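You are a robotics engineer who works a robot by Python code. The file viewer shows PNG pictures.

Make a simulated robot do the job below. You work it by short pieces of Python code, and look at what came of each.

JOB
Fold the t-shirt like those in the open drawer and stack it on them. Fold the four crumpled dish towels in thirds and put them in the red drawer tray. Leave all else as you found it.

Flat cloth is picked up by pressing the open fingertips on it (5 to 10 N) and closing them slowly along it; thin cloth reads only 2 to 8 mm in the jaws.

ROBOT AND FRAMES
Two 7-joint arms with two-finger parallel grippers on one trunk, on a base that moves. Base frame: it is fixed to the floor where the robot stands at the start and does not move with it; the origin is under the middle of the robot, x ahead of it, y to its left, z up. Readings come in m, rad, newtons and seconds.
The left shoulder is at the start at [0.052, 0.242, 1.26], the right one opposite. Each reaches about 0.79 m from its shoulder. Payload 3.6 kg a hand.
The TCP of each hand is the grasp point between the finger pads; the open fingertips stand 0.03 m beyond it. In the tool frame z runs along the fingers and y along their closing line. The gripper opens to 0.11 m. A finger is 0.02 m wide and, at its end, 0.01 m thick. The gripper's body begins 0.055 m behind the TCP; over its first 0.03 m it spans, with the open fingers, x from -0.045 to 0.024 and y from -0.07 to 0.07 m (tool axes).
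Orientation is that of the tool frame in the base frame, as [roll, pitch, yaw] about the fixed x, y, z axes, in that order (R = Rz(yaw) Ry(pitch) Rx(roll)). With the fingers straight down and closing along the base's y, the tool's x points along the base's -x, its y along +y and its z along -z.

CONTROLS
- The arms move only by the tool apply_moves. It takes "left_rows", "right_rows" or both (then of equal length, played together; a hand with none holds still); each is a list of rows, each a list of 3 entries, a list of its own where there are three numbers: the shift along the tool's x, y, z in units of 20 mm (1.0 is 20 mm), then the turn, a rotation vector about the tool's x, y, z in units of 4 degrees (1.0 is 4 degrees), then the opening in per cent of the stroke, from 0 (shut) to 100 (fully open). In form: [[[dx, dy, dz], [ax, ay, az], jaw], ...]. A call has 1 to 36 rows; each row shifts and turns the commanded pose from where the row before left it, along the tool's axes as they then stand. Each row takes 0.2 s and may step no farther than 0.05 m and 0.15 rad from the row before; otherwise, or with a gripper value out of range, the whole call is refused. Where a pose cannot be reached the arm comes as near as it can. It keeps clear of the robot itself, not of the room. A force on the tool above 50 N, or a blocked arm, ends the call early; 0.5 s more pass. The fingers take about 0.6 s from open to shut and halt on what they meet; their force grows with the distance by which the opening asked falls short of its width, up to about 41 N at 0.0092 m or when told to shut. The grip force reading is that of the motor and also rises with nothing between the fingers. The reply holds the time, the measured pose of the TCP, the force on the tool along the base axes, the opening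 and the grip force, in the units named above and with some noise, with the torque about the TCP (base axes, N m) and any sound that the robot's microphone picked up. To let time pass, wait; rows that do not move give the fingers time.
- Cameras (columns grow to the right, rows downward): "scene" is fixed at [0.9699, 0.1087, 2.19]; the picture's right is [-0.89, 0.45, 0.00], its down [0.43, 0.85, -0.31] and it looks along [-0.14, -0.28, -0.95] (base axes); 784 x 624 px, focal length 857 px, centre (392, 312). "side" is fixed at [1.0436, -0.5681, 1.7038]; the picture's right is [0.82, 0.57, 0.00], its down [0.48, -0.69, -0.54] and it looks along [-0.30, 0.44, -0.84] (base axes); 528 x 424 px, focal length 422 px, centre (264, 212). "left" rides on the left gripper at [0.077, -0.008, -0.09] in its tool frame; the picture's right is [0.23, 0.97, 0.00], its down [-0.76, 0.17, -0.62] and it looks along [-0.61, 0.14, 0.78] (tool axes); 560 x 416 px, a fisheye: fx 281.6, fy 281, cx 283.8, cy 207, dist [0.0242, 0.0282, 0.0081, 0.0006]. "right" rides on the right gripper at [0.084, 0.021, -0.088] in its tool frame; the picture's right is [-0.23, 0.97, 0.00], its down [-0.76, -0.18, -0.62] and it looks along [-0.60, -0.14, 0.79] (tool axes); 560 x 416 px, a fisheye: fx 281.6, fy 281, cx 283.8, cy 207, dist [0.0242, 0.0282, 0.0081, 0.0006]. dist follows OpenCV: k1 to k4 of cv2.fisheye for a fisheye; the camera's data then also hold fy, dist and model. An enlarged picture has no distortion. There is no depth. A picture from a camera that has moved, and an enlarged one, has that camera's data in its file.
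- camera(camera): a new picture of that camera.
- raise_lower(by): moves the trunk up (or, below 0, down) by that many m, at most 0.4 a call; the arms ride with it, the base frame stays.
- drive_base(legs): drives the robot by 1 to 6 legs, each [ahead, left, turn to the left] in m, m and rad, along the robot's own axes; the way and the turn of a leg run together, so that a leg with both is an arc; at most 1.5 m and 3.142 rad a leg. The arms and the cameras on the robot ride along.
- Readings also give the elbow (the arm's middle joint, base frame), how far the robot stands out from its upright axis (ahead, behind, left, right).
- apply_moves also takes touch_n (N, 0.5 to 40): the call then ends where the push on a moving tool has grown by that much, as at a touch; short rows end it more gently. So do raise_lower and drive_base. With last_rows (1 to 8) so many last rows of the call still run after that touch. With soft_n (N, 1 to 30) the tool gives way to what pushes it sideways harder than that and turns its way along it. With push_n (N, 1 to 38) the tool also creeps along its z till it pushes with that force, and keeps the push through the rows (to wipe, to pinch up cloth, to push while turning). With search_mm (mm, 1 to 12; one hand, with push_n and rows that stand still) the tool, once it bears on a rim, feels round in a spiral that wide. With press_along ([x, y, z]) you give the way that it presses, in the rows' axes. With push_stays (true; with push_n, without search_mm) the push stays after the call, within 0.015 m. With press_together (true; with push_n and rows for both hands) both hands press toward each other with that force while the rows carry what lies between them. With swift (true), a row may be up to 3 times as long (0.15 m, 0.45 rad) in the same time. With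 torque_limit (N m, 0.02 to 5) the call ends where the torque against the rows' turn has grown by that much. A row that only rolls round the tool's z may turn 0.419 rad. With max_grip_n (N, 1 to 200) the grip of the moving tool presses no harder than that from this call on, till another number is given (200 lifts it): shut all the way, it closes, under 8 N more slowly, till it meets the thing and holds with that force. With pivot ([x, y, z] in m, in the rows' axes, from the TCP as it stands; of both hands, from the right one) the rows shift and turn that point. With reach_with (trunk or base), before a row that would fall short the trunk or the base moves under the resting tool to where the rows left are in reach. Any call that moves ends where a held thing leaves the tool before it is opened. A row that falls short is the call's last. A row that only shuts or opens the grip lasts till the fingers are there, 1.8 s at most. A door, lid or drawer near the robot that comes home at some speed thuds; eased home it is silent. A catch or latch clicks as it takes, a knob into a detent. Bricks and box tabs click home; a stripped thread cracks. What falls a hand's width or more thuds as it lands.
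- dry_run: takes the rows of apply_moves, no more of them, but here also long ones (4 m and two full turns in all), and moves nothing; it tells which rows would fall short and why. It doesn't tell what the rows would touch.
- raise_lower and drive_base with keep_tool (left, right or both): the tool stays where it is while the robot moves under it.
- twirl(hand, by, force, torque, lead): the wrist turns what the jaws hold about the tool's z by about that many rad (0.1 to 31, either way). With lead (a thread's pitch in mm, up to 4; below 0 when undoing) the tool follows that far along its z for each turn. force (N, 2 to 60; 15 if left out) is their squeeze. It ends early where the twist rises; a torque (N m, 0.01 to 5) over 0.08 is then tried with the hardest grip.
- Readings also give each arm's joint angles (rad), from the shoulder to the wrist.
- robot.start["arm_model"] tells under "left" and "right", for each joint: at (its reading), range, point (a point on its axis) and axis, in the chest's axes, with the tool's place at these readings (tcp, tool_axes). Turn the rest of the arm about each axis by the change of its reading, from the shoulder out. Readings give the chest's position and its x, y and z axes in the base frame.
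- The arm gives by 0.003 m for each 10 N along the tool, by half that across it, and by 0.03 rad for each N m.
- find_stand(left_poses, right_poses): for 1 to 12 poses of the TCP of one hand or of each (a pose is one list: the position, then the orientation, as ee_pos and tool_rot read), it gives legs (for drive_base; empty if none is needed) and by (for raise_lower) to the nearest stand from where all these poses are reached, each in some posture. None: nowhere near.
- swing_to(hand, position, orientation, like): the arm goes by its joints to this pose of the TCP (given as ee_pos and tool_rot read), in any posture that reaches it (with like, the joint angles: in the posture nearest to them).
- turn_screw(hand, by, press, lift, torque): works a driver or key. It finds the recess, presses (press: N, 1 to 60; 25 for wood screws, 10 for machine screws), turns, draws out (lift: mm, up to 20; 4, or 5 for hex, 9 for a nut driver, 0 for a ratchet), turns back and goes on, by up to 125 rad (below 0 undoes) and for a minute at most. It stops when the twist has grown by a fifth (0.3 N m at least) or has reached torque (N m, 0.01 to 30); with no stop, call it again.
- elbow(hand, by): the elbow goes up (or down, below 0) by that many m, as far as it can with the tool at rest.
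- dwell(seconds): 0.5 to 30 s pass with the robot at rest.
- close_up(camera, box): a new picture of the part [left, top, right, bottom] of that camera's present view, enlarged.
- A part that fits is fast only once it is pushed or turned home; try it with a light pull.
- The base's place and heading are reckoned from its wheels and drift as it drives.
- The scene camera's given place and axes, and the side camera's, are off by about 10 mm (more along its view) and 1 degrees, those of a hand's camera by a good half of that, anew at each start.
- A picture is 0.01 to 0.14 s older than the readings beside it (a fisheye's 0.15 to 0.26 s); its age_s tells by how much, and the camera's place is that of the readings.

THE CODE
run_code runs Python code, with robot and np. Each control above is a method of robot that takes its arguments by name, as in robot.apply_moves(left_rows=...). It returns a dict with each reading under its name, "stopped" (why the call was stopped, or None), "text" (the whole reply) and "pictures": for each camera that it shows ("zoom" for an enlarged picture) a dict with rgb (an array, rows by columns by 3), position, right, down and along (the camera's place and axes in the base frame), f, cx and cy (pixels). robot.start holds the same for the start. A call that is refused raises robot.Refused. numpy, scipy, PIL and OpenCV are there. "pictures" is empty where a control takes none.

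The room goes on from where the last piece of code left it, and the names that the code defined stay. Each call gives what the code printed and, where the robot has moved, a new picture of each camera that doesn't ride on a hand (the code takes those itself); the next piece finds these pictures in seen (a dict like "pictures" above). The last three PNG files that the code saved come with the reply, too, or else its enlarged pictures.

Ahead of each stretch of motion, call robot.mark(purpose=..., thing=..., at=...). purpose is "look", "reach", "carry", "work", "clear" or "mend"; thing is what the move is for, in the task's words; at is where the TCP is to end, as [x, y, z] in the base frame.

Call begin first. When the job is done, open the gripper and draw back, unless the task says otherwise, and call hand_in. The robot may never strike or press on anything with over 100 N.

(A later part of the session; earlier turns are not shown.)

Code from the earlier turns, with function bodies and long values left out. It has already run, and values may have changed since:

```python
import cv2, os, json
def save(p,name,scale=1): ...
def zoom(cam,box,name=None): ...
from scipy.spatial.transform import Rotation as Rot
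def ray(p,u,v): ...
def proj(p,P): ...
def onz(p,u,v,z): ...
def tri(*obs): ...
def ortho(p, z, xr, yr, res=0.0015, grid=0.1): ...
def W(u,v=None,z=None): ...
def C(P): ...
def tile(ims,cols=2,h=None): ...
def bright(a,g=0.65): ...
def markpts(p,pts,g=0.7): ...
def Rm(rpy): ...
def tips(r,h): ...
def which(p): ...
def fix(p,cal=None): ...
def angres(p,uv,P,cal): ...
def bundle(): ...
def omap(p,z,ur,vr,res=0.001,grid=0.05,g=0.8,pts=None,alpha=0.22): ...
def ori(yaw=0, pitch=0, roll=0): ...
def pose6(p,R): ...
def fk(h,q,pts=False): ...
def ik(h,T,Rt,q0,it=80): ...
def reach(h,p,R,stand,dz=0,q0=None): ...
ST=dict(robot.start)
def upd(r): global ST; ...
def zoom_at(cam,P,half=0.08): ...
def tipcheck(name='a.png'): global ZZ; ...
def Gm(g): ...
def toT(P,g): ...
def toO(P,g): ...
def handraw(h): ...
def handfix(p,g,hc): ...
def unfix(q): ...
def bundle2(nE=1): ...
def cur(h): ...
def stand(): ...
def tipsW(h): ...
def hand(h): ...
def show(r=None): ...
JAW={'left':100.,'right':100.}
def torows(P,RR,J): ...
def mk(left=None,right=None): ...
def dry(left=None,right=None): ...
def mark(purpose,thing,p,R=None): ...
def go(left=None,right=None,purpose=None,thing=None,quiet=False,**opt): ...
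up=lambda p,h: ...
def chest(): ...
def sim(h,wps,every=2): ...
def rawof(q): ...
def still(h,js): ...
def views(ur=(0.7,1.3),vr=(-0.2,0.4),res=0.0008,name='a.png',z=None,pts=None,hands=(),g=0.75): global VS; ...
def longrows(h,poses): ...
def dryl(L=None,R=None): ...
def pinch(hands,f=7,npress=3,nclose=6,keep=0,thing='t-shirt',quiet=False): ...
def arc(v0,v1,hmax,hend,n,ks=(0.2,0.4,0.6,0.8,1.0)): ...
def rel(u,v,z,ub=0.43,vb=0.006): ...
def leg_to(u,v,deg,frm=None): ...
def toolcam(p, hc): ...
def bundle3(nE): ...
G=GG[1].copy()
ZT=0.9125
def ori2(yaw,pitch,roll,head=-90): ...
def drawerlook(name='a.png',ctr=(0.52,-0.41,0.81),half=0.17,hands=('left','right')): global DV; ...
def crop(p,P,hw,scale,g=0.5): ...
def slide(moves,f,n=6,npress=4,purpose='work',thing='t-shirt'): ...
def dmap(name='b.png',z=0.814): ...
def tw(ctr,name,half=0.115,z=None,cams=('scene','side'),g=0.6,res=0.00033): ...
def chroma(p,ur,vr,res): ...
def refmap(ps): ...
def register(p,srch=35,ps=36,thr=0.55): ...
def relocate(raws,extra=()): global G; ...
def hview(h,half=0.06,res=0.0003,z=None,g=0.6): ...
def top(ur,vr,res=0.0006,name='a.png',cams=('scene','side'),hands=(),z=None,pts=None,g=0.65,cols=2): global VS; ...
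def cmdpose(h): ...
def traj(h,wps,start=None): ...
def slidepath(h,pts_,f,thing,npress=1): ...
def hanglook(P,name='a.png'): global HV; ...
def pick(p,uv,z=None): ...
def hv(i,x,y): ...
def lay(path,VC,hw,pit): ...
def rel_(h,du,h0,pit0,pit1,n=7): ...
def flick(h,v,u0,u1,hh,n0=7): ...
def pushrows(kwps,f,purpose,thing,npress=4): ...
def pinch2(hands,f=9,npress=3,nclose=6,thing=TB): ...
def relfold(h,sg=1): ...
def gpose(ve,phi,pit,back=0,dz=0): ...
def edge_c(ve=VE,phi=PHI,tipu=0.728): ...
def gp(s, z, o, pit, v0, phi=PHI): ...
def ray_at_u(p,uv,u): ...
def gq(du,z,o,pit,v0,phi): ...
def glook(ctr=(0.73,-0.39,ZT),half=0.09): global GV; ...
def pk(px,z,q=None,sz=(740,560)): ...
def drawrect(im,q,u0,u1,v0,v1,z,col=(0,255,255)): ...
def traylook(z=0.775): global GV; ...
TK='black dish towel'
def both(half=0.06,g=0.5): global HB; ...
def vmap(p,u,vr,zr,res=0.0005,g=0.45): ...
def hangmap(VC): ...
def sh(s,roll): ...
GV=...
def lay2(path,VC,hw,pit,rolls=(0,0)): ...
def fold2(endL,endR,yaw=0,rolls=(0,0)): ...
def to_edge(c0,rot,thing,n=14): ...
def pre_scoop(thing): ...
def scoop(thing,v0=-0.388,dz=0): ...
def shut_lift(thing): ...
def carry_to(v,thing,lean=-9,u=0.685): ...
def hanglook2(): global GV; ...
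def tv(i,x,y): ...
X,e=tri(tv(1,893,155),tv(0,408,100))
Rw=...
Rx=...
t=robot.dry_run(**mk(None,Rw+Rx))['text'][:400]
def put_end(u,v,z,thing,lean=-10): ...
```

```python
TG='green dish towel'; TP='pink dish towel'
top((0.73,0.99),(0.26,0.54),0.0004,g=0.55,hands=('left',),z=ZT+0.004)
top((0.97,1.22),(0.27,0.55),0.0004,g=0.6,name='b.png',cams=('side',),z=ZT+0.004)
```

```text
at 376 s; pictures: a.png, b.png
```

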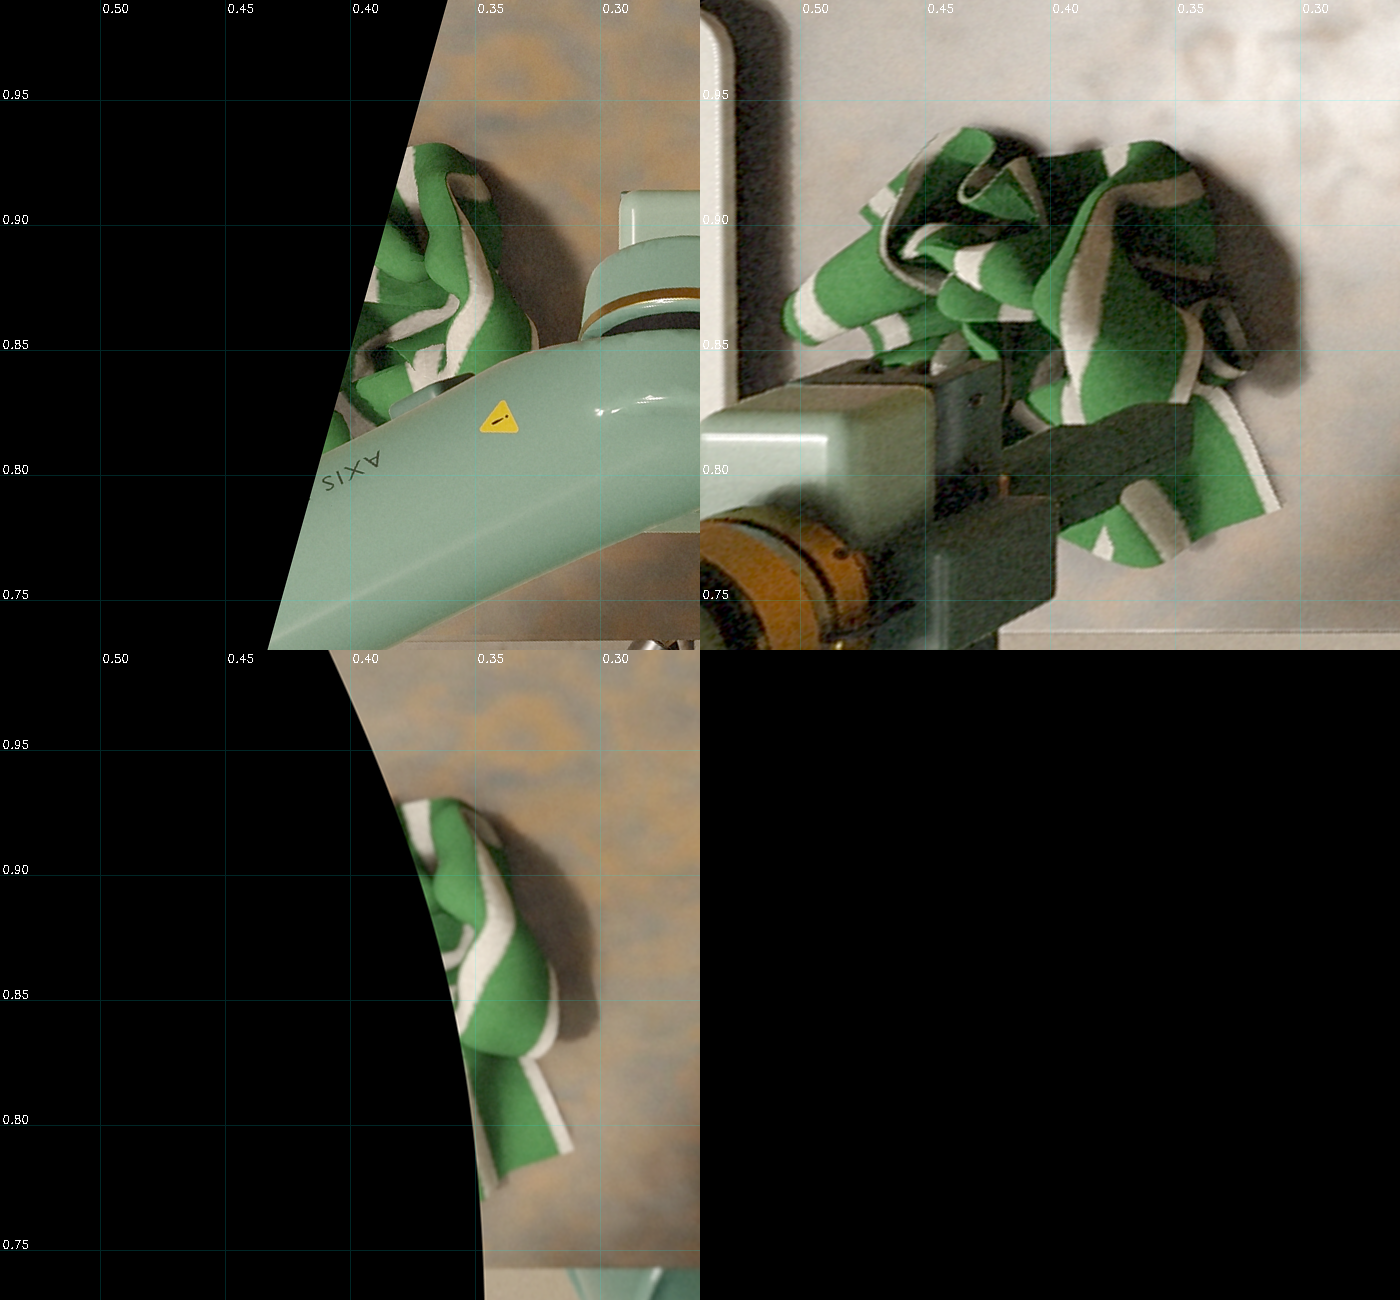

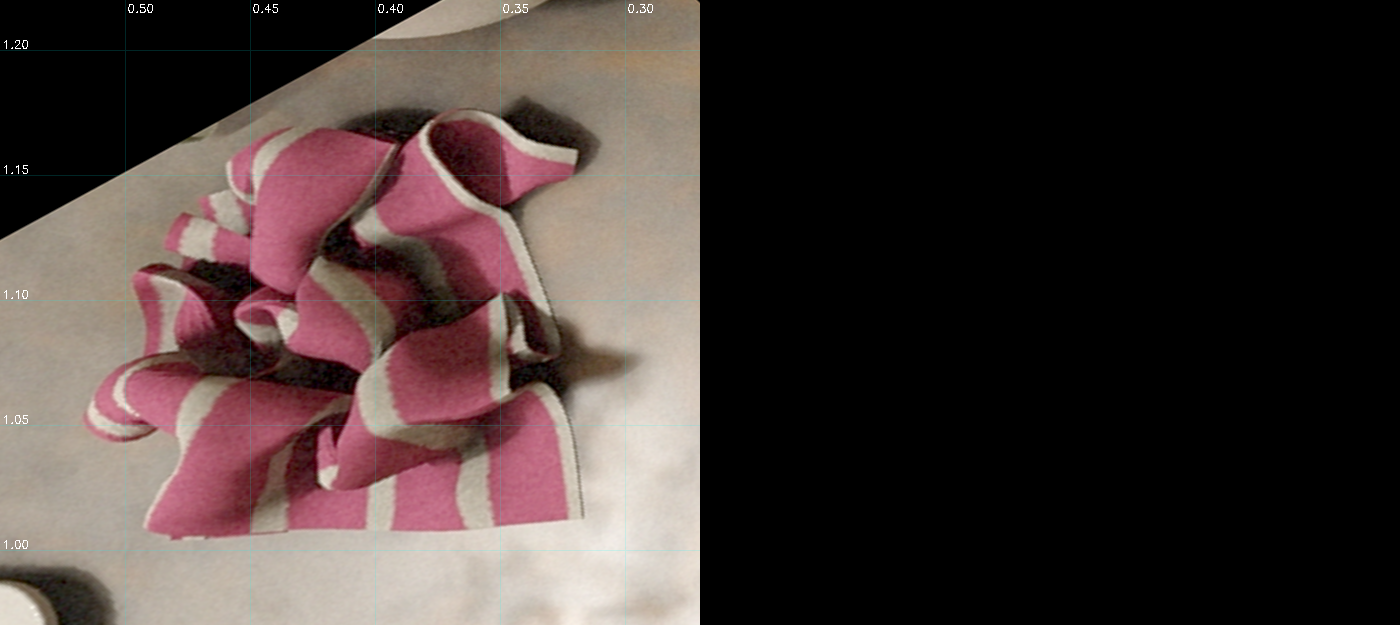

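```python
GV=[zoom_at('side',W([0.88,0.37,ZT+0.01]),0.075),zoom_at('scene',W([0.88,0.33,ZT+0.01]),0.08),hand('left'),zoom_at('side',W([0.86,0.43,ZT+0.01]),0.12)]
save(tile([cv2.resize(bright(q,0.45),(740,560)) for q in GV]),'a.png')
```

```text
at 376 s; pictures: a.png
```

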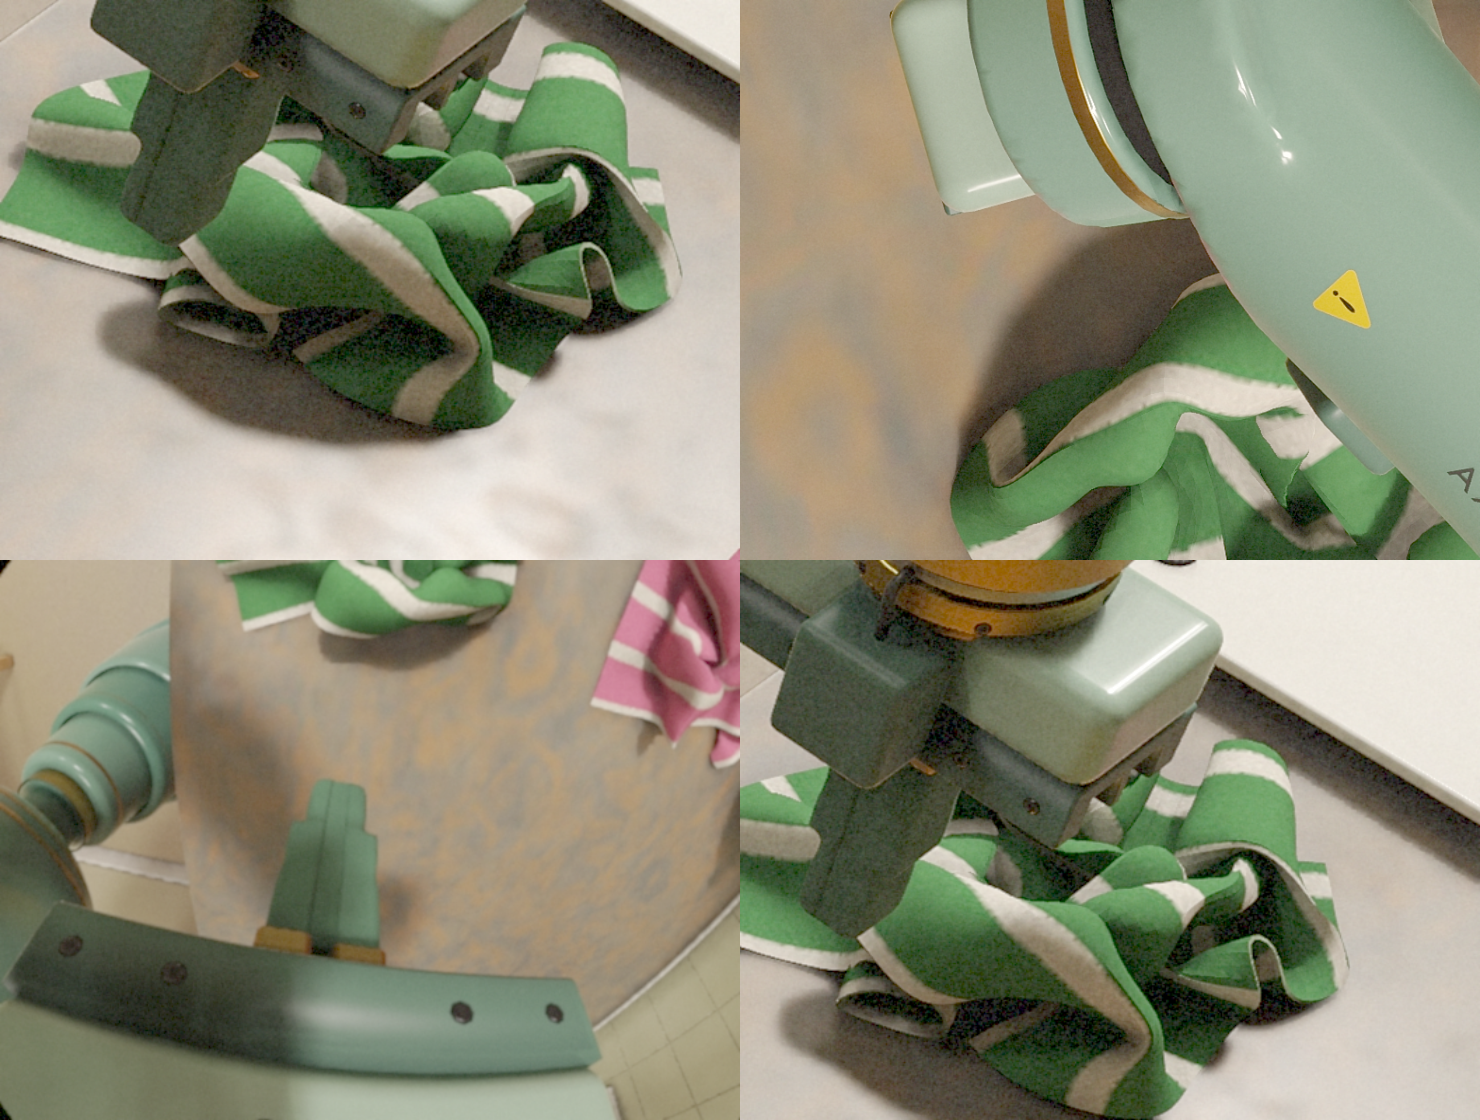

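```python
Lw=[(4,[0.885,0.305,ZT+0.06],ori(-118),0),(7,[0.895,0.324,ZT+0.03],ori(-135),0)]
t=robot.dry_run(**mk(Lw,None))['text'][:300]; print(t)
go(Lw,None,'reach',TG)
im,p=hview('left',0.06,0.0002,z=ZT+0.003,g=0.5)
q=zoom_at('side',W([0.89,0.36,ZT+0.01]),0.075)
save(tile([im,cv2.resize(bright(q,0.45),(760,600))]),'a.png')
```

```text
every row is in reach
t 377.7 stopped: None stand [ 0.461  0.027 -3.022] chest z 1.2626
  left tip [0.8951 0.3238 0.9429] dir [ 0.  0. -1.] x [0.71 0.7  0.  ] open 0.0 grip 31.8 F [-0.8 -0.2  1.1] elb [0.69 0.52 1.21] q [ 1.3  1.1 -1.5  1.9  1.9 -1.7 -1. ]
  right tip [ 0.5202 -0.5588  0.9799] dir [-0.   -0.1  -0.99] x [-0.    0.99 -0.1 ] open 0.0296 grip 0.0 F [0.1 0.1 0. ] elb [ 0.56 -0.44  1.47] q [-0.2  2.4 -1.4  2.2 -2.  -0.2 -0.9]
at 378 s; pictures: scene, side, a.png
```

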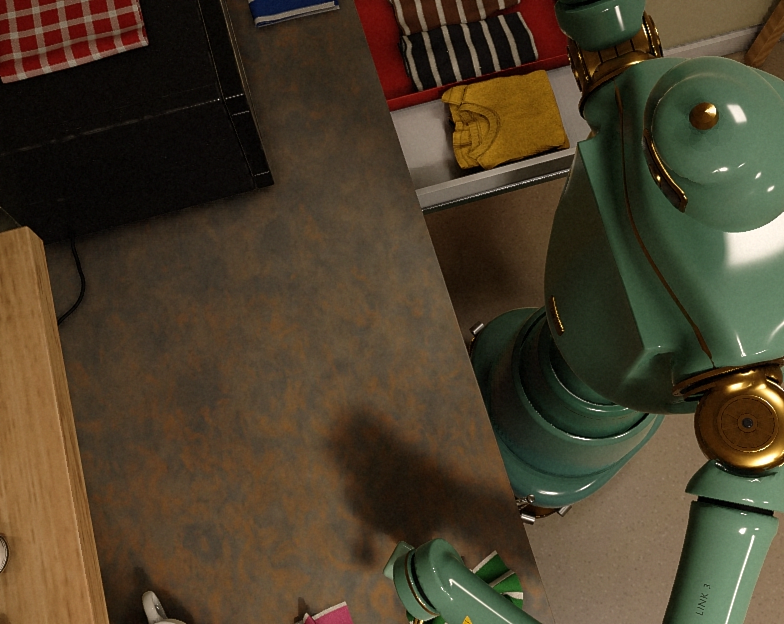

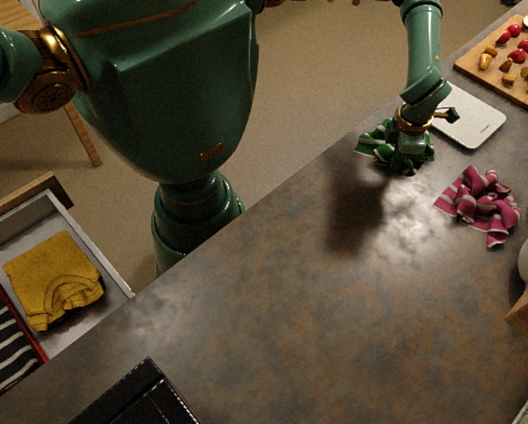

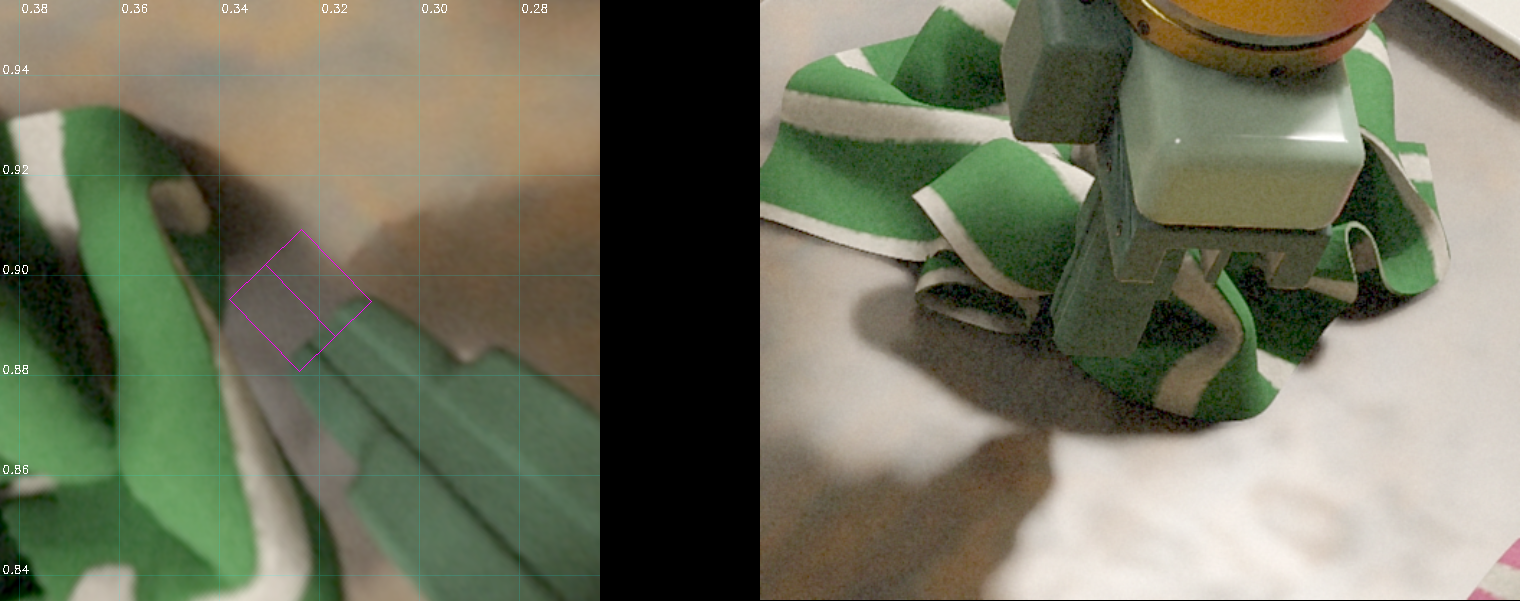

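```python
go([(2,[0.896,0.336,ZT+0.013],None,0),(4,[0.897,0.349,ZT+0.005],None,0),(5,[0.897,0.35,ZT+0.001],None,0)],None,'reach',TG,quiet=True)
p,R=cur('left'); z=p[2]
wps=[(1,[0.898,0.342,z],ori(-133),None),(6,[0.91,0.225,z],ori(-108),None),(12,[0.955,0.09,z],ori(-84),None),(16,[1.015,0.005,z],ori(-72),None),(17,[1.02,-0.001,z],ori(-71),None)]
t=robot.dry_run(**mk(wps,None))['text'][:300]; print(t)
if 'every row' in t:
    r=pushrows({'left':wps},5,'work',TG,npress=3)
    top((0.68,1.18),(-0.08,0.5),0.0008,g=0.55)
```

```text
every row is in reach
t 383.6 stopped: None stand [ 0.461  0.027 -3.022] chest z 1.2625
  left tip [ 1.0207 -0.0009  0.9116] dir [-0.01  0.   -1.  ] x [-0.33  0.94  0.  ] open 0.0 grip 31.8 F [-1.4  0.8  4.3] elb [0.82 0.2  1.18] q [ 1.4 -0.1 -1.5  0.8  1.9 -1.7  0.2]
  right tip [ 0.5199 -0.5592  0.9797] dir [-0.   -0.1  -0.99] x [-0.    0.99 -0.1 ] open 0.0296 grip 0.0 F [0.  0.  0.1] elb [ 0.56 -0.44  1.47] q [-0.2  2.4 -1.4  2.2 -2.  -0.2 -0.9]
at 384 s; pictures: scene, side, a.png
```

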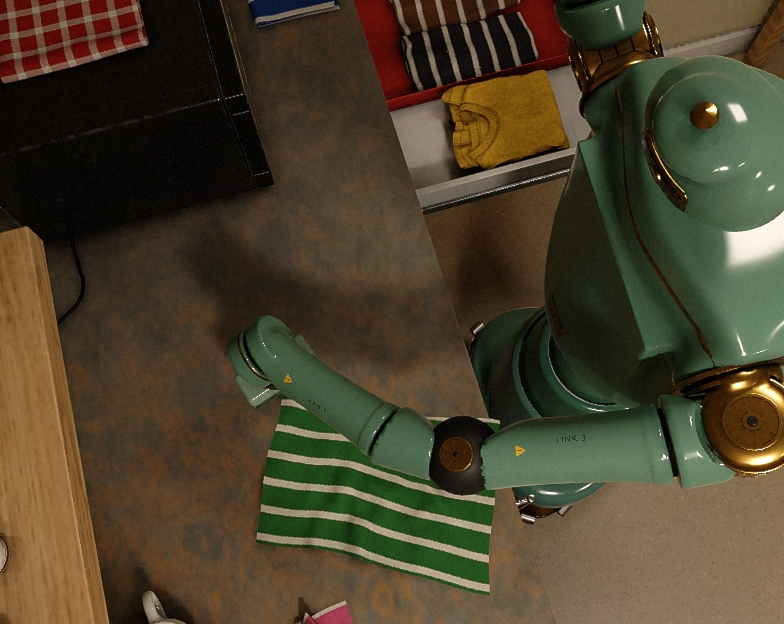

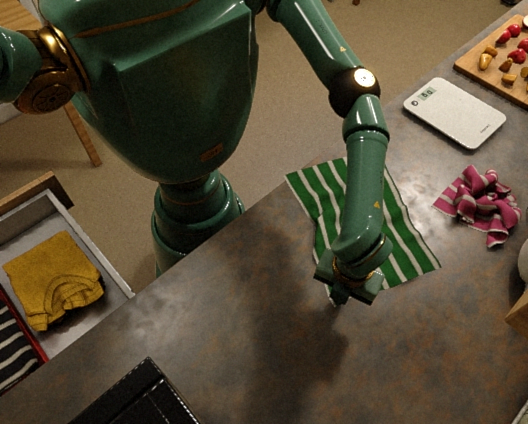

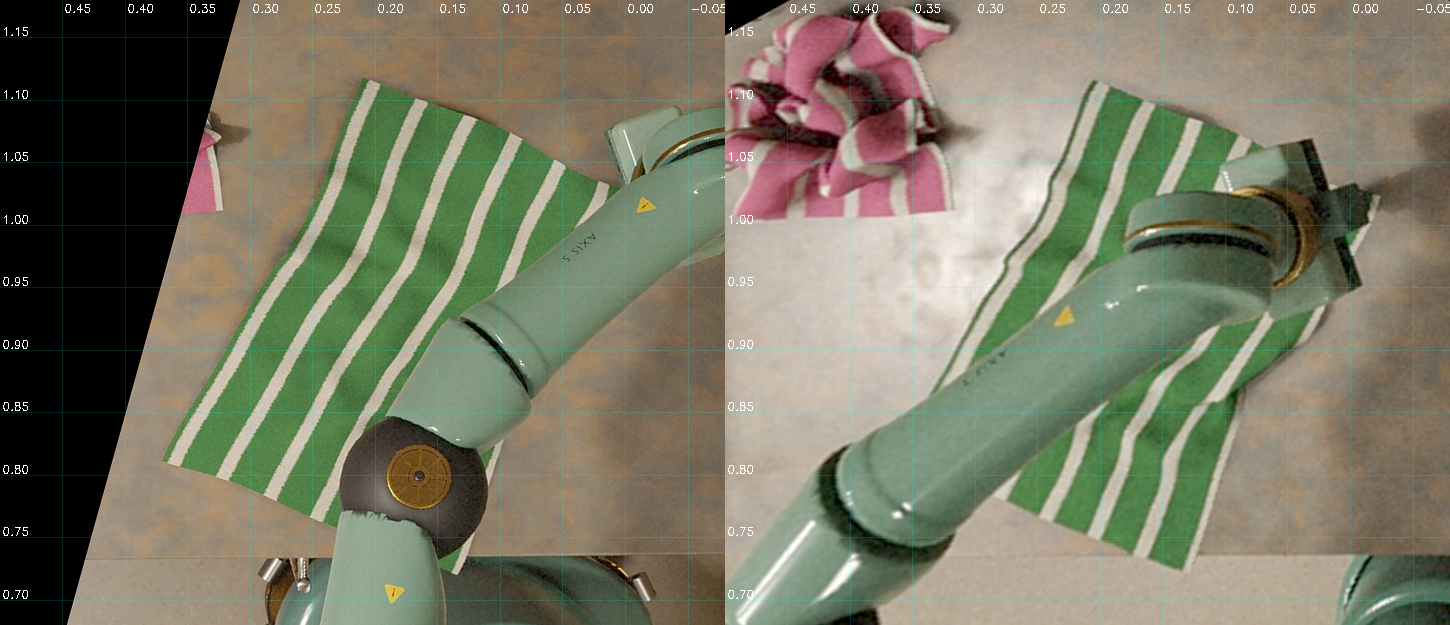

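```python
p,R=cur('left')
Lw=[(2,[p[0]-0.002,p[1]+0.004,ZT+0.03],None,0.0),(10,[1.0,0.16,ZT+0.075],ori(-98),0.035),(18,[1.006,0.234,ZT+0.045],ori(-113),0.04),(22,[1.007,0.239,ZT+0.03],ori(-114),0.04)]
Rw=[(6,[0.64,-0.44,1.04],ori(-92,0,-3),0.035),(13,[0.81,-0.19,1.03],ori(-104),0.04),(19,[0.912,0.012,ZT+0.06],ori(-115),0.04),(22,[0.925,0.036,ZT+0.03],ori(-116),0.04)]
t=robot.dry_run(**mk(Lw,Rw))['text'][:400]; print(t)
if 'every row' in t:
    go(Lw,Rw,'reach',TG); both(0.075); top((0.86,1.16),(-0.08,0.32),0.0006,g=0.55)
```

```text
right hand would fall short: row 2, 3, 4, 5, 6, 7, 8, 9, 10, 11, 12, 13, 14, 15, 16, 17, 18, 19, 20, 21 (row 2: joint 2, 5 at its end (1 is at the shoulder); short by 0.007 m and 0.0 rad; the last pose is in reach with the trunk moved by -0.15 m; with reach_with the robot looks for a place from which the rows are in reach)
at 384 s; pictures: scene, side
```

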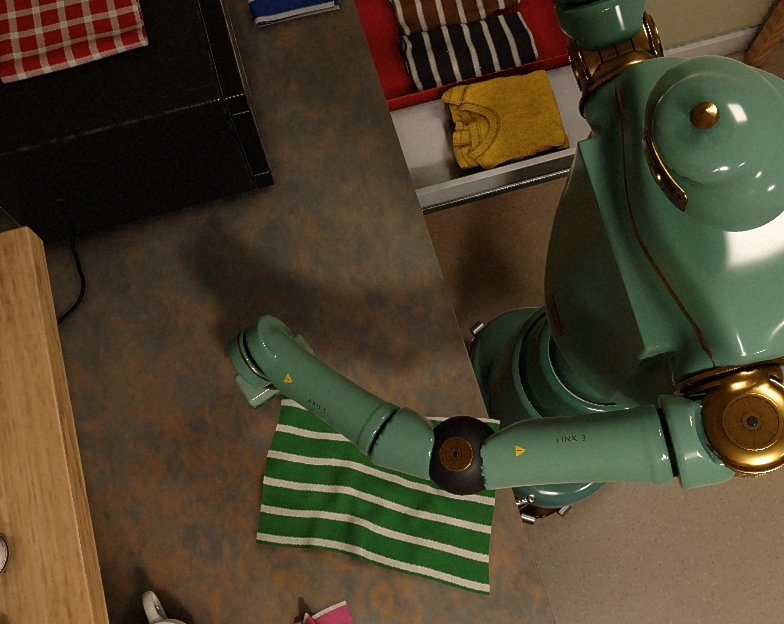

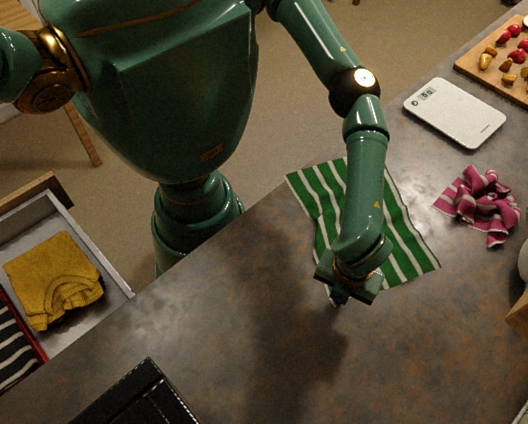

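```python
def pose6(p,R):
    P=toO(W(np.array(p,float))-0.03*R[:,2],G); Ro=Gm(G).T@R
    return [float(x) for x in P]+[float(x) for x in Rot.from_matrix(Ro).as_euler('xyz')]
print(pose6(*cur('right')),ST['right_ee_pos'],ST['right_tool_rot'])
print(robot.find_stand(right_poses=[pose6([0.925,0.036,ZT+0.002],ori(-116))])['text'][:300])
for j in robot.start['arm_model']['right']['joints'] if 'joints' in robot.start['arm_model']['right'] else []: print(j['range'])
for ro,pi in((8,0),(15,0),(15,10),(8,-10),(20,20)):
    Rw=[(3,[0.555,-0.55,0.99],ori(-90,pi/2,ro/2),0.035),(8,[0.68,-0.46,1.0],ori(-90,pi,ro),0.035),(15,[0.82,-0.2,1.0],ori(-100,pi/2,ro/2),0.04),(21,[0.912,0.012,ZT+0.06],ori(-115),0.04),(24,[0.925,0.036,ZT+0.03],ori(-116),0.04)]
    Lw2=Lw[:-1]+[(24,*Lw[-1][1:])]
    print(ro,pi,robot.dry_run(**mk(Lw2,Rw))['text'][:260])
```

```text
[0.3788, -0.6548999999999999, 1.0095, -3.1399999999999997, 0.1030000000000002, 1.3430000000000002] [0.3788, -0.6549, 1.0095] [-3.14, 0.103, 1.343]
legs: [[0.0, 0.075, 0.0]]
by: 0.0
8 0 right hand would fall short: row 7, 8, 9, 10, 11, 12, 13, 14, 15, 16, 17, 18, 19, 20 (row 7: joint 2, 5 at its end (1 is at the shoulder); short by 0.011 m and 0.0 rad; the last pose is in reach with the trunk moved by -0.15 m; with reach_with the robot looks 
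15 0 right hand would fall short: row 9, 10, 11, 12, 13, 14, 15, 16, 17, 18, 19, 20, 21 (row 9: joint 2, 5 at its end (1 is at the shoulder); short by 0.008 m and 0.017 rad; the last pose is in reach with the trunk moved by -0.15 m; with reach_with the robot looks 
15 10 right hand would fall short: row 11, 12, 13, 14, 15, 16, 17, 18, 19, 20, 21 (row 11: joint 2, 5 at its end (1 is at the shoulder); short by 0.023 m and 0.017 rad; the last pose is in reach with the trunk moved by -0.15 m; with reach_with the robot looks for a 
8 -10 right hand would fall short: row 6, 7, 8, 9, 10, 11, 12, 13, 14, 15, 16, 17, 18, 19, 20 (row 6: joint 2, 5 at its end (1 is at the shoulder); short by 0.028 m and 0.017 rad; the last pose is in reach with the trunk moved by -0.15 m; with reach_with the robot l
20 20 right hand would fall short: row 18, 19, 20, 21, 22, 23, 24 (row 18: joint 1, 2 at its end (1 is at the shoulder); short by 0.038 m and 0.052 rad; the last pose is in reach with the trunk moved by -0.15 m; with reach_with the robot looks for a place from which
at 384 s; pictures: scene, side
```

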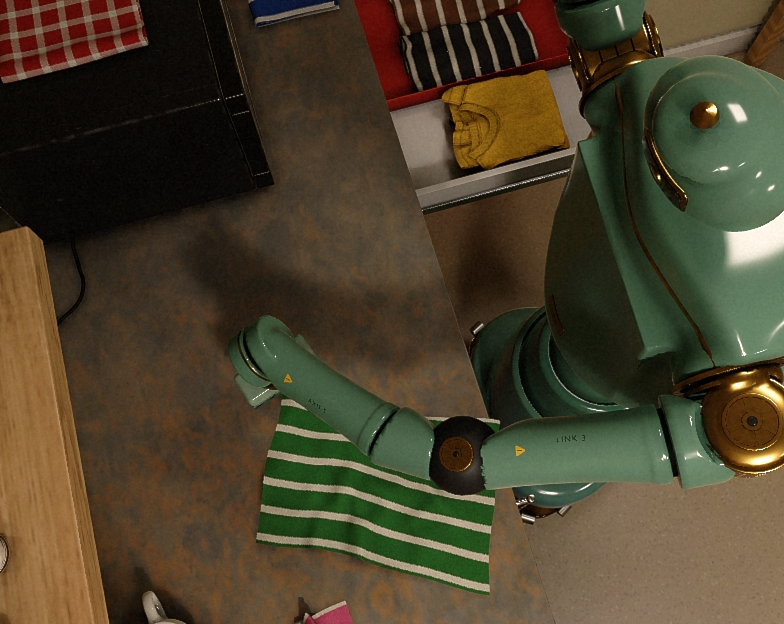

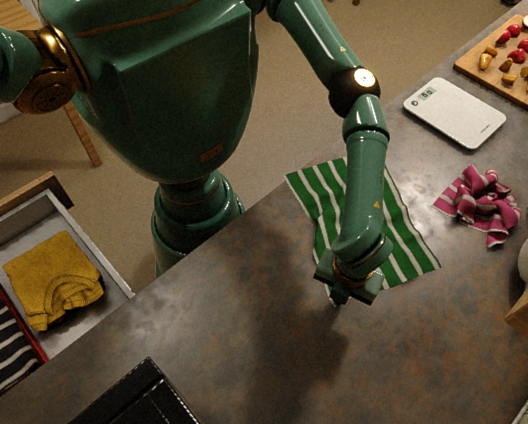

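```python
AM=robot.start['arm_model']['right']; print(AM if len(str(AM))<2500 else str(AM)[:2500]); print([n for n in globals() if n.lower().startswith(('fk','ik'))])
```

```text
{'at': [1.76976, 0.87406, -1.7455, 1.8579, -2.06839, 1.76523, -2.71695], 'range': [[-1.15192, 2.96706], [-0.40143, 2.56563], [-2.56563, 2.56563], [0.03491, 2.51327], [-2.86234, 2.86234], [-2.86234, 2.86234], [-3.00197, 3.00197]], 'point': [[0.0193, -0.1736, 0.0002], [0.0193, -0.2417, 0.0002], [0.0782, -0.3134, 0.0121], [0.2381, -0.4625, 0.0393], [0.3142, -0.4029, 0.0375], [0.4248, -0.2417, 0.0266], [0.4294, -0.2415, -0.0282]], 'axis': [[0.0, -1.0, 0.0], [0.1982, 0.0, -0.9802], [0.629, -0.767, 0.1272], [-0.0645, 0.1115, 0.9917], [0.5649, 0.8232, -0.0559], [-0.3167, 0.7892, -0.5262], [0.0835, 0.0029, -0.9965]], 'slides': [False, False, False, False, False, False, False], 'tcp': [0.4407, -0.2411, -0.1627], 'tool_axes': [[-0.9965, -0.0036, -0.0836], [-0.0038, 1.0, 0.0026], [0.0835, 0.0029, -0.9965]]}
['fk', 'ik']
at 384 s; pictures: none, as the robot has not moved
```

```python
AM=robot.start['arm_model']
def chest(): return np.array(ST['chest position']),np.array(ST['chest axes']).T
def fkC(h,q):
    c,A=chest(); T,Rt,P,_=fk(h,q,True); R=Gm(G)@A@Rt
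    return C(toT(c+A@T,G)+0.03*R[:,2]),R,np.array([C(toT(c+A@x,G)) for x in P])
def ikC(h,p,R,q0):
    c,A=chest(); P6=pose6(p,R); return ik(h,A.T@(np.array(P6[:3])-c),A.T@Gm(G).T@R,q0)
q0=np.array(ST['right_joint angles']); print(fkC('right',q0)[0],cur('right')[0])
for tgt,R in(([0.925,0.036,ZT+0.002],ori(-116)),([0.925,0.036,ZT+0.002],ori(-116,0,8)),([0.83,-0.18,1.04],ori(-100))):
    q1,e=ikC('right',tgt,R,[1.7,0.4,-1.6,1.8,-2.3,1.9,-0.9]); print(tgt,np.round(q1,2),round(e,4))
for t in np.linspace(0,1,9):
    p,R,P=fkC('right',q0+(q1-q0)*t); print(round(t,2),'tip',np.round(p,2),'dir',np.round(C(R[:,2]),2),'elb',np.round(P[3],2),'wr',np.round(P[5],2))
```

```text
[ 0.5193 -0.5596  0.9798] [ 0.5199 -0.5592  0.9797]
[0.925, 0.036, 0.9145] [ 1.36  0.05 -1.57  1.3  -2.41  1.78 -0.46] 0.0002
[0.925, 0.036, 0.9145] [ 1.3   0.14 -1.49  1.38 -2.39  1.69 -0.45] 0.0001
[0.83, -0.18, 1.04] [ 1.63  0.84 -1.54  2.16 -2.21  1.94 -0.76] 0.0
0.0 tip [ 0.52 -0.56  0.98] dir [-0.   -0.1  -0.99] elb [ 0.56 -0.44  1.47] wr [ 0.52 -0.54  1.2 ]
0.12 tip [ 0.53 -0.54  0.93] dir [ 0.03 -0.06 -1.  ] elb [ 0.5  -0.48  1.43] wr [ 0.52 -0.52  1.15]
0.25 tip [ 0.56 -0.5   0.88] dir [ 0.04  0.02 -1.  ] elb [ 0.47 -0.51  1.38] wr [ 0.55 -0.5   1.1 ]
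0.38 tip [ 0.61 -0.44  0.85] dir [ 0.05  0.11 -0.99] elb [ 0.46 -0.53  1.32] wr [ 0.6  -0.46  1.07]
0.5 tip [ 0.67 -0.38  0.85] dir [ 0.03  0.19 -0.98] elb [ 0.49 -0.53  1.26] wr [ 0.67 -0.42  1.06]
0.62 tip [ 0.73 -0.32  0.87] dir [ 0.01  0.23 -0.97] elb [ 0.53 -0.53  1.22] wr [ 0.73 -0.37  1.08]
0.75 tip [ 0.78 -0.26  0.91] dir [-0.02  0.22 -0.98] elb [ 0.6  -0.51  1.2 ] wr [ 0.79 -0.31  1.13]
0.88 tip [ 0.82 -0.22  0.97] dir [-0.03  0.14 -0.99] elb [ 0.66 -0.48  1.21] wr [ 0.82 -0.25  1.19]
1.0 tip [ 0.83 -0.18  1.04] dir [ 0.  0. -1.] elb [ 0.71 -0.45  1.25] wr [ 0.83 -0.18  1.26]
at 384 s; pictures: none, as the robot has not moved
```

```python
for tgt,R,like in(([0.64,-0.48,1.06],ori(-90),[1.4,1.9,-1.6,2.1,-2.2,1.6,-1.8]),([0.70,-0.42,1.08],ori(-90),[1.3,1.6,-1.5,2.2,-2.2,1.7,-1.5]),([0.66,-0.46,1.06],ori(-90),[0.8,2.0,-1.2,2.2,-2.0,1.3,-1.5])):
    q1,e=ikC('right',tgt,R,like); print(tgt,np.round(q1,2),round(e,4))
    for t in np.linspace(0,1,6):
        p,R_,P=fkC('right',q0+(q1-q0)*t); print('  ',round(t,2),'tip',np.round(p,2),'dir',np.round(C(R_[:,2]),2),'elb',np.round(P[3],2))
```

```text
[0.64, -0.48, 1.06] [ 1.45  2.11 -1.38  2.31 -2.06  1.83 -2.  ] 0.0
   0.0 tip [ 0.52 -0.56  0.98] dir [-0.   -0.1  -0.99] elb [ 0.56 -0.44  1.47]
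   0.2 tip [ 0.54 -0.58  0.98] dir [ 0.03 -0.23 -0.97] elb [ 0.49 -0.46  1.47]
   0.4 tip [ 0.57 -0.58  0.98] dir [ 0.02 -0.27 -0.96] elb [ 0.42 -0.47  1.44]
   0.6 tip [ 0.6  -0.56  0.99] dir [ 0.   -0.23 -0.97] elb [ 0.38 -0.48  1.4 ]
   0.8 tip [ 0.62 -0.52  1.02] dir [-0.01 -0.13 -0.99] elb [ 0.35 -0.49  1.35]
   1.0 tip [ 0.64 -0.48  1.06] dir [ 0.  0. -1.] elb [ 0.35 -0.49  1.29]
[0.7, -0.42, 1.08] [ 1.47  1.83 -1.26  2.35 -2.11  2.   -1.76] 0.0
   0.0 tip [ 0.52 -0.56  0.98] dir [-0.   -0.1  -0.99] elb [ 0.56 -0.44  1.47]
   0.2 tip [ 0.55 -0.56  0.96] dir [ 0.03 -0.18 -0.98] elb [ 0.49 -0.47  1.45]
   0.4 tip [ 0.59 -0.54  0.95] dir [ 0.03 -0.18 -0.98] elb [ 0.43 -0.49  1.41]
   0.6 tip [ 0.64 -0.51  0.97] dir [ 0.02 -0.13 -0.99] elb [ 0.41 -0.5   1.36]
   0.8 tip [ 0.68 -0.46  1.01] dir [ 0.01 -0.06 -1.  ] elb [ 0.41 -0.52  1.31]
   1.0 tip [ 0.7  -0.42  1.08] dir [ 0.  0. -1.] elb [ 0.43 -0.53  1.28]
[0.66, -0.46, 1.06] [ 0.88  2.14 -1.01  2.33 -1.78  1.43 -1.77] 0.0
   0.0 tip [ 0.52 -0.56  0.98] dir [-0.   -0.1  -0.99] elb [ 0.56 -0.44  1.47]
   0.2 tip [ 0.56 -0.57  0.97] dir [ 0.04 -0.19 -0.98] elb [ 0.51 -0.46  1.47]
   0.4 tip [ 0.59 -0.56  0.98] dir [ 0.04 -0.21 -0.98] elb [ 0.47 -0.46  1.45]
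   0.6 tip [ 0.62 -0.53  0.99] dir [ 0.03 -0.18 -0.98] elb [ 0.43 -0.47  1.43]
   0.8 tip [ 0.65 -0.5   1.02] dir [ 0.02 -0.1  -0.99] elb [ 0.41 -0.48  1.41]
   1.0 tip [ 0.66 -0.46  1.06] dir [ 0.  0. -1.] elb [ 0.39 -0.49  1.38]
at 384 s; pictures: none, as the robot has not moved
```

```python
def swing_home(thing):
    tgt,R=[0.70,-0.42,1.08],ori(-90); P6=pose6(tgt,R); mark('reach',thing,tgt,R)
    r=upd(robot.swing_to(hand='right',position=P6[:3],orientation=P6[3:],like=[1.47,1.83,-1.26,2.35,-2.11,2.0,-1.76])); show(r); return r
swing_home(TG)
p,R=cur('left')
Lw=[(2,[p[0]-0.002,p[1]+0.004,ZT+0.03],None,0.0),(8,[1.0,0.16,ZT+0.075],ori(-98),0.035),(14,[1.006,0.234,ZT+0.045],ori(-113),0.04),(17,[1.007,0.239,ZT+0.03],ori(-114),0.04)]
Rw=[(7,[0.81,-0.21,1.035],ori(-102),0.04),(14,[0.912,0.012,ZT+0.06],ori(-115),0.04),(17,[0.925,0.036,ZT+0.03],ori(-116),0.04)]
t=robot.dry_run(**mk(Lw,Rw))['text'][:400]; print(t)
if 'every row' in t:
    go(Lw,Rw,'reach',TG); both(0.075); top((0.86,1.16),(-0.08,0.32),0.0006,g=0.55)
```

```text
t 386.7 stopped: None stand [ 0.461  0.027 -3.022] chest z 1.2621
  left tip [ 1.0209 -0.001   0.9116] dir [-0.  0. -1.] x [-0.33  0.95  0.  ] open 0.0 grip 31.7 F [-0.4  0.1  4.1] elb [0.82 0.2  1.18] q [ 1.4 -0.1 -1.5  0.8  1.9 -1.7  0.2]
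  right tip [ 0.6999 -0.4209  1.0804] dir [ 0. -0. -1.] x [-0.  1. -0.] open 0.0296 grip 0.0 F [ 0.1 -0.1 -0.1] elb [ 0.42 -0.52  1.29] q [ 1.4  1.8 -1.2  2.3 -2.1  2.  -1.7]
every row is in reach
t 390.6 stopped: None stand [ 0.461  0.027 -3.022] chest z 1.2612
  left tip [1.0065 0.2391 0.9417] dir [ 0.   -0.01 -1.  ] x [ 0.41  0.91 -0.  ] open 0.0404 grip 0.1 F [-0.8  0.   1.1] elb [0.78 0.42 1.18] q [ 1.3  0.7 -1.3  1.4  1.9 -1.9 -0.6]
  right tip [0.9252 0.0373 0.9422] dir [-0. -0. -1.] x [ 0.44  0.9  -0.  ] open 0.04 grip 0.1 F [0. 0. 0.] elb [ 0.8  -0.22  1.18] q [ 1.4  0.1 -1.5  1.3 -2.5  1.9 -0.5]
at 391 s; pictures: scene, side, b.png, a.png
```

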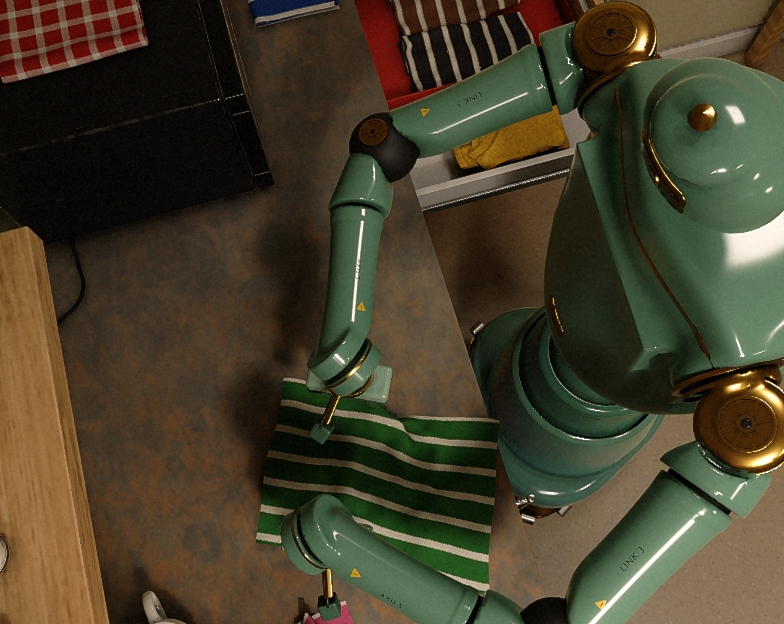

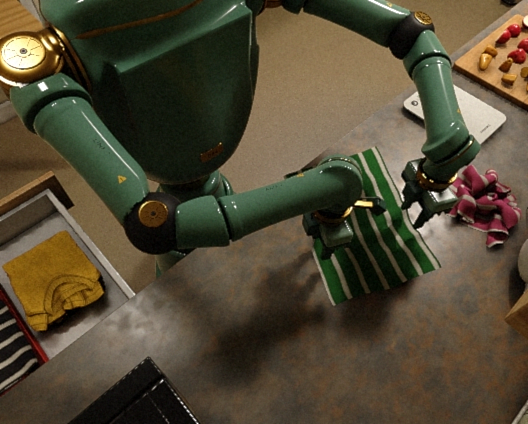

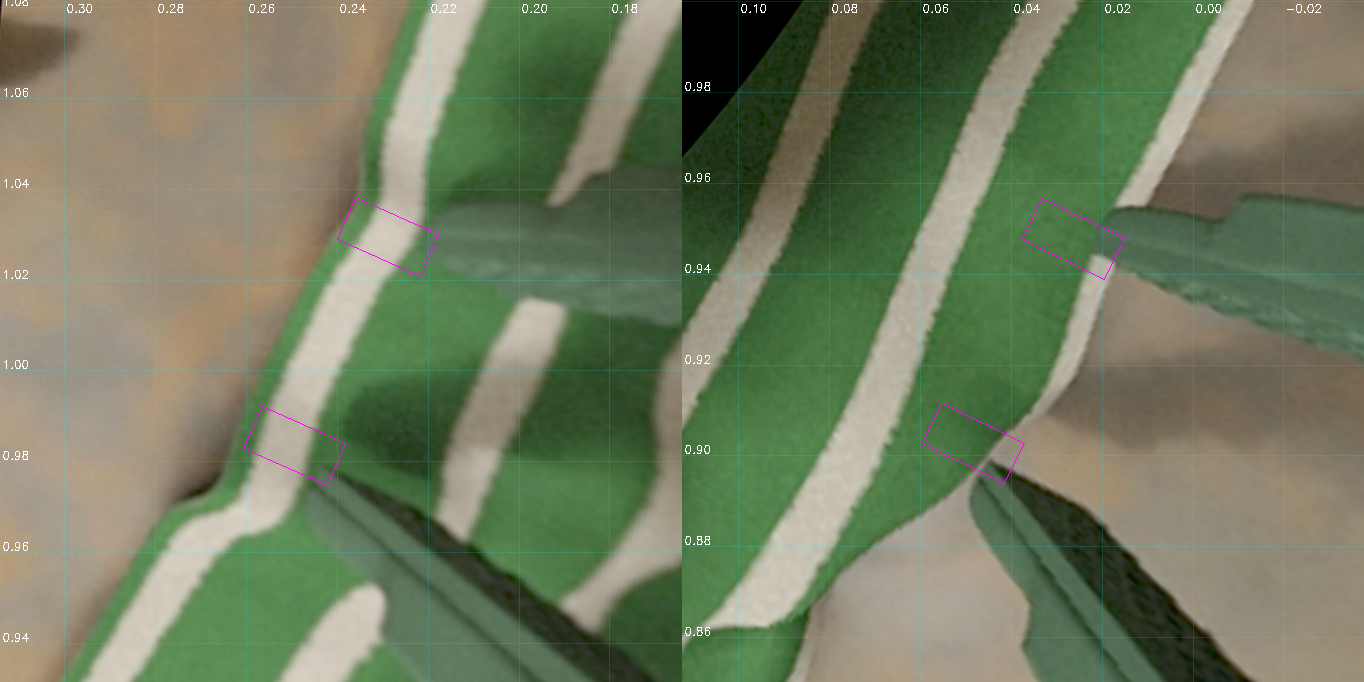

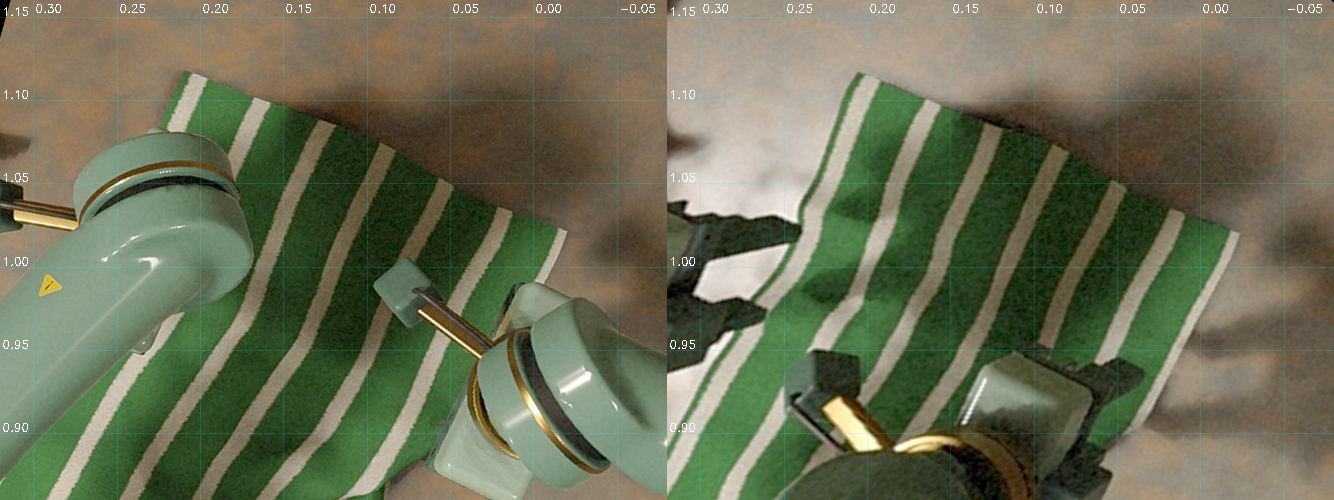

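```python
def reshut(hs,thing):
    kw={}
    for h in hs:
        p,R=cur(h); mark('work',thing,p,R); j=max(2.0,ST[h+'_opening']/0.11*100-1.5)
        kw[h+'_rows']=[[[0,0,-0.13],[0,0,0],j],[[0,0,-0.03],[0,0,0],0.0],[[0,0,0],[0,0,0],0.0]]; JAW[h]=0.
    r=upd(robot.apply_moves(**kw)); show(r)
def pinch_both(thing):
    ok=pinch2(('left','right'),thing=thing)
    bad=[h for h in('left','right') if ST[h+'_grip_force']<15 and ST[h+'_opening']>0.003]
    if bad: reshut(bad,thing)
    return all(ST[h+'_opening']>0.0007 and ST[h+'_grip_force']>15 for h in('left','right'))
go([(4,[1.006,0.236,ZT+0.002],ori(-114),0.04)],[(4,[0.9285,0.044,ZT+0.003],ori(-117),0.04)],'reach',TG,quiet=True)
ok=pinch_both(TG); print(ok)
```

```text
t 400.1 stopped: None stand [ 0.461  0.027 -3.022] chest z 1.2613
  left tip [1.0057 0.2354 0.9115] dir [ 0.    0.01 -1.  ] x [0.4  0.92 0.01] open 0.0032 grip 4.9 F [ 0.8 -0.6  7.5] elb [0.78 0.41 1.16] q [ 1.3  0.6 -1.3  1.4  1.8 -1.8 -0.6]
  right tip [0.928  0.0442 0.9131] dir [ 0.    0.01 -1.  ] x [0.45 0.89 0.01] open 0.0024 grip 37.3 F [-2.2  1.1  9.3] elb [ 0.79 -0.21  1.16] q [ 1.3  0.  -1.5  1.3 -2.5  1.8 -0.5]
t 405.5 stopped: None stand [ 0.461  0.027 -3.022] chest z 1.2613
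  left tip [1.0053 0.2355 0.9116] dir [-0.    0.01 -1.  ] x [0.4  0.92 0.  ] open 0.0028 grip 4.2 F [ 0.1 -0.6  3.4] elb [0.78 0.41 1.16] q [ 1.3  0.6 -1.3  1.4  1.8 -1.8 -0.6]
  right tip [0.928  0.0442 0.9131] dir [-0.    0.01 -1.  ] x [0.45 0.89 0.01] open 0.0024 grip 37.5 F [-2.2  0.9  9.3] elb [ 0.79 -0.21  1.16] q [ 1.3  0.  -1.5  1.3 -2.5  1.8 -0.5]
False
at 406 s; pictures: scene, side
```

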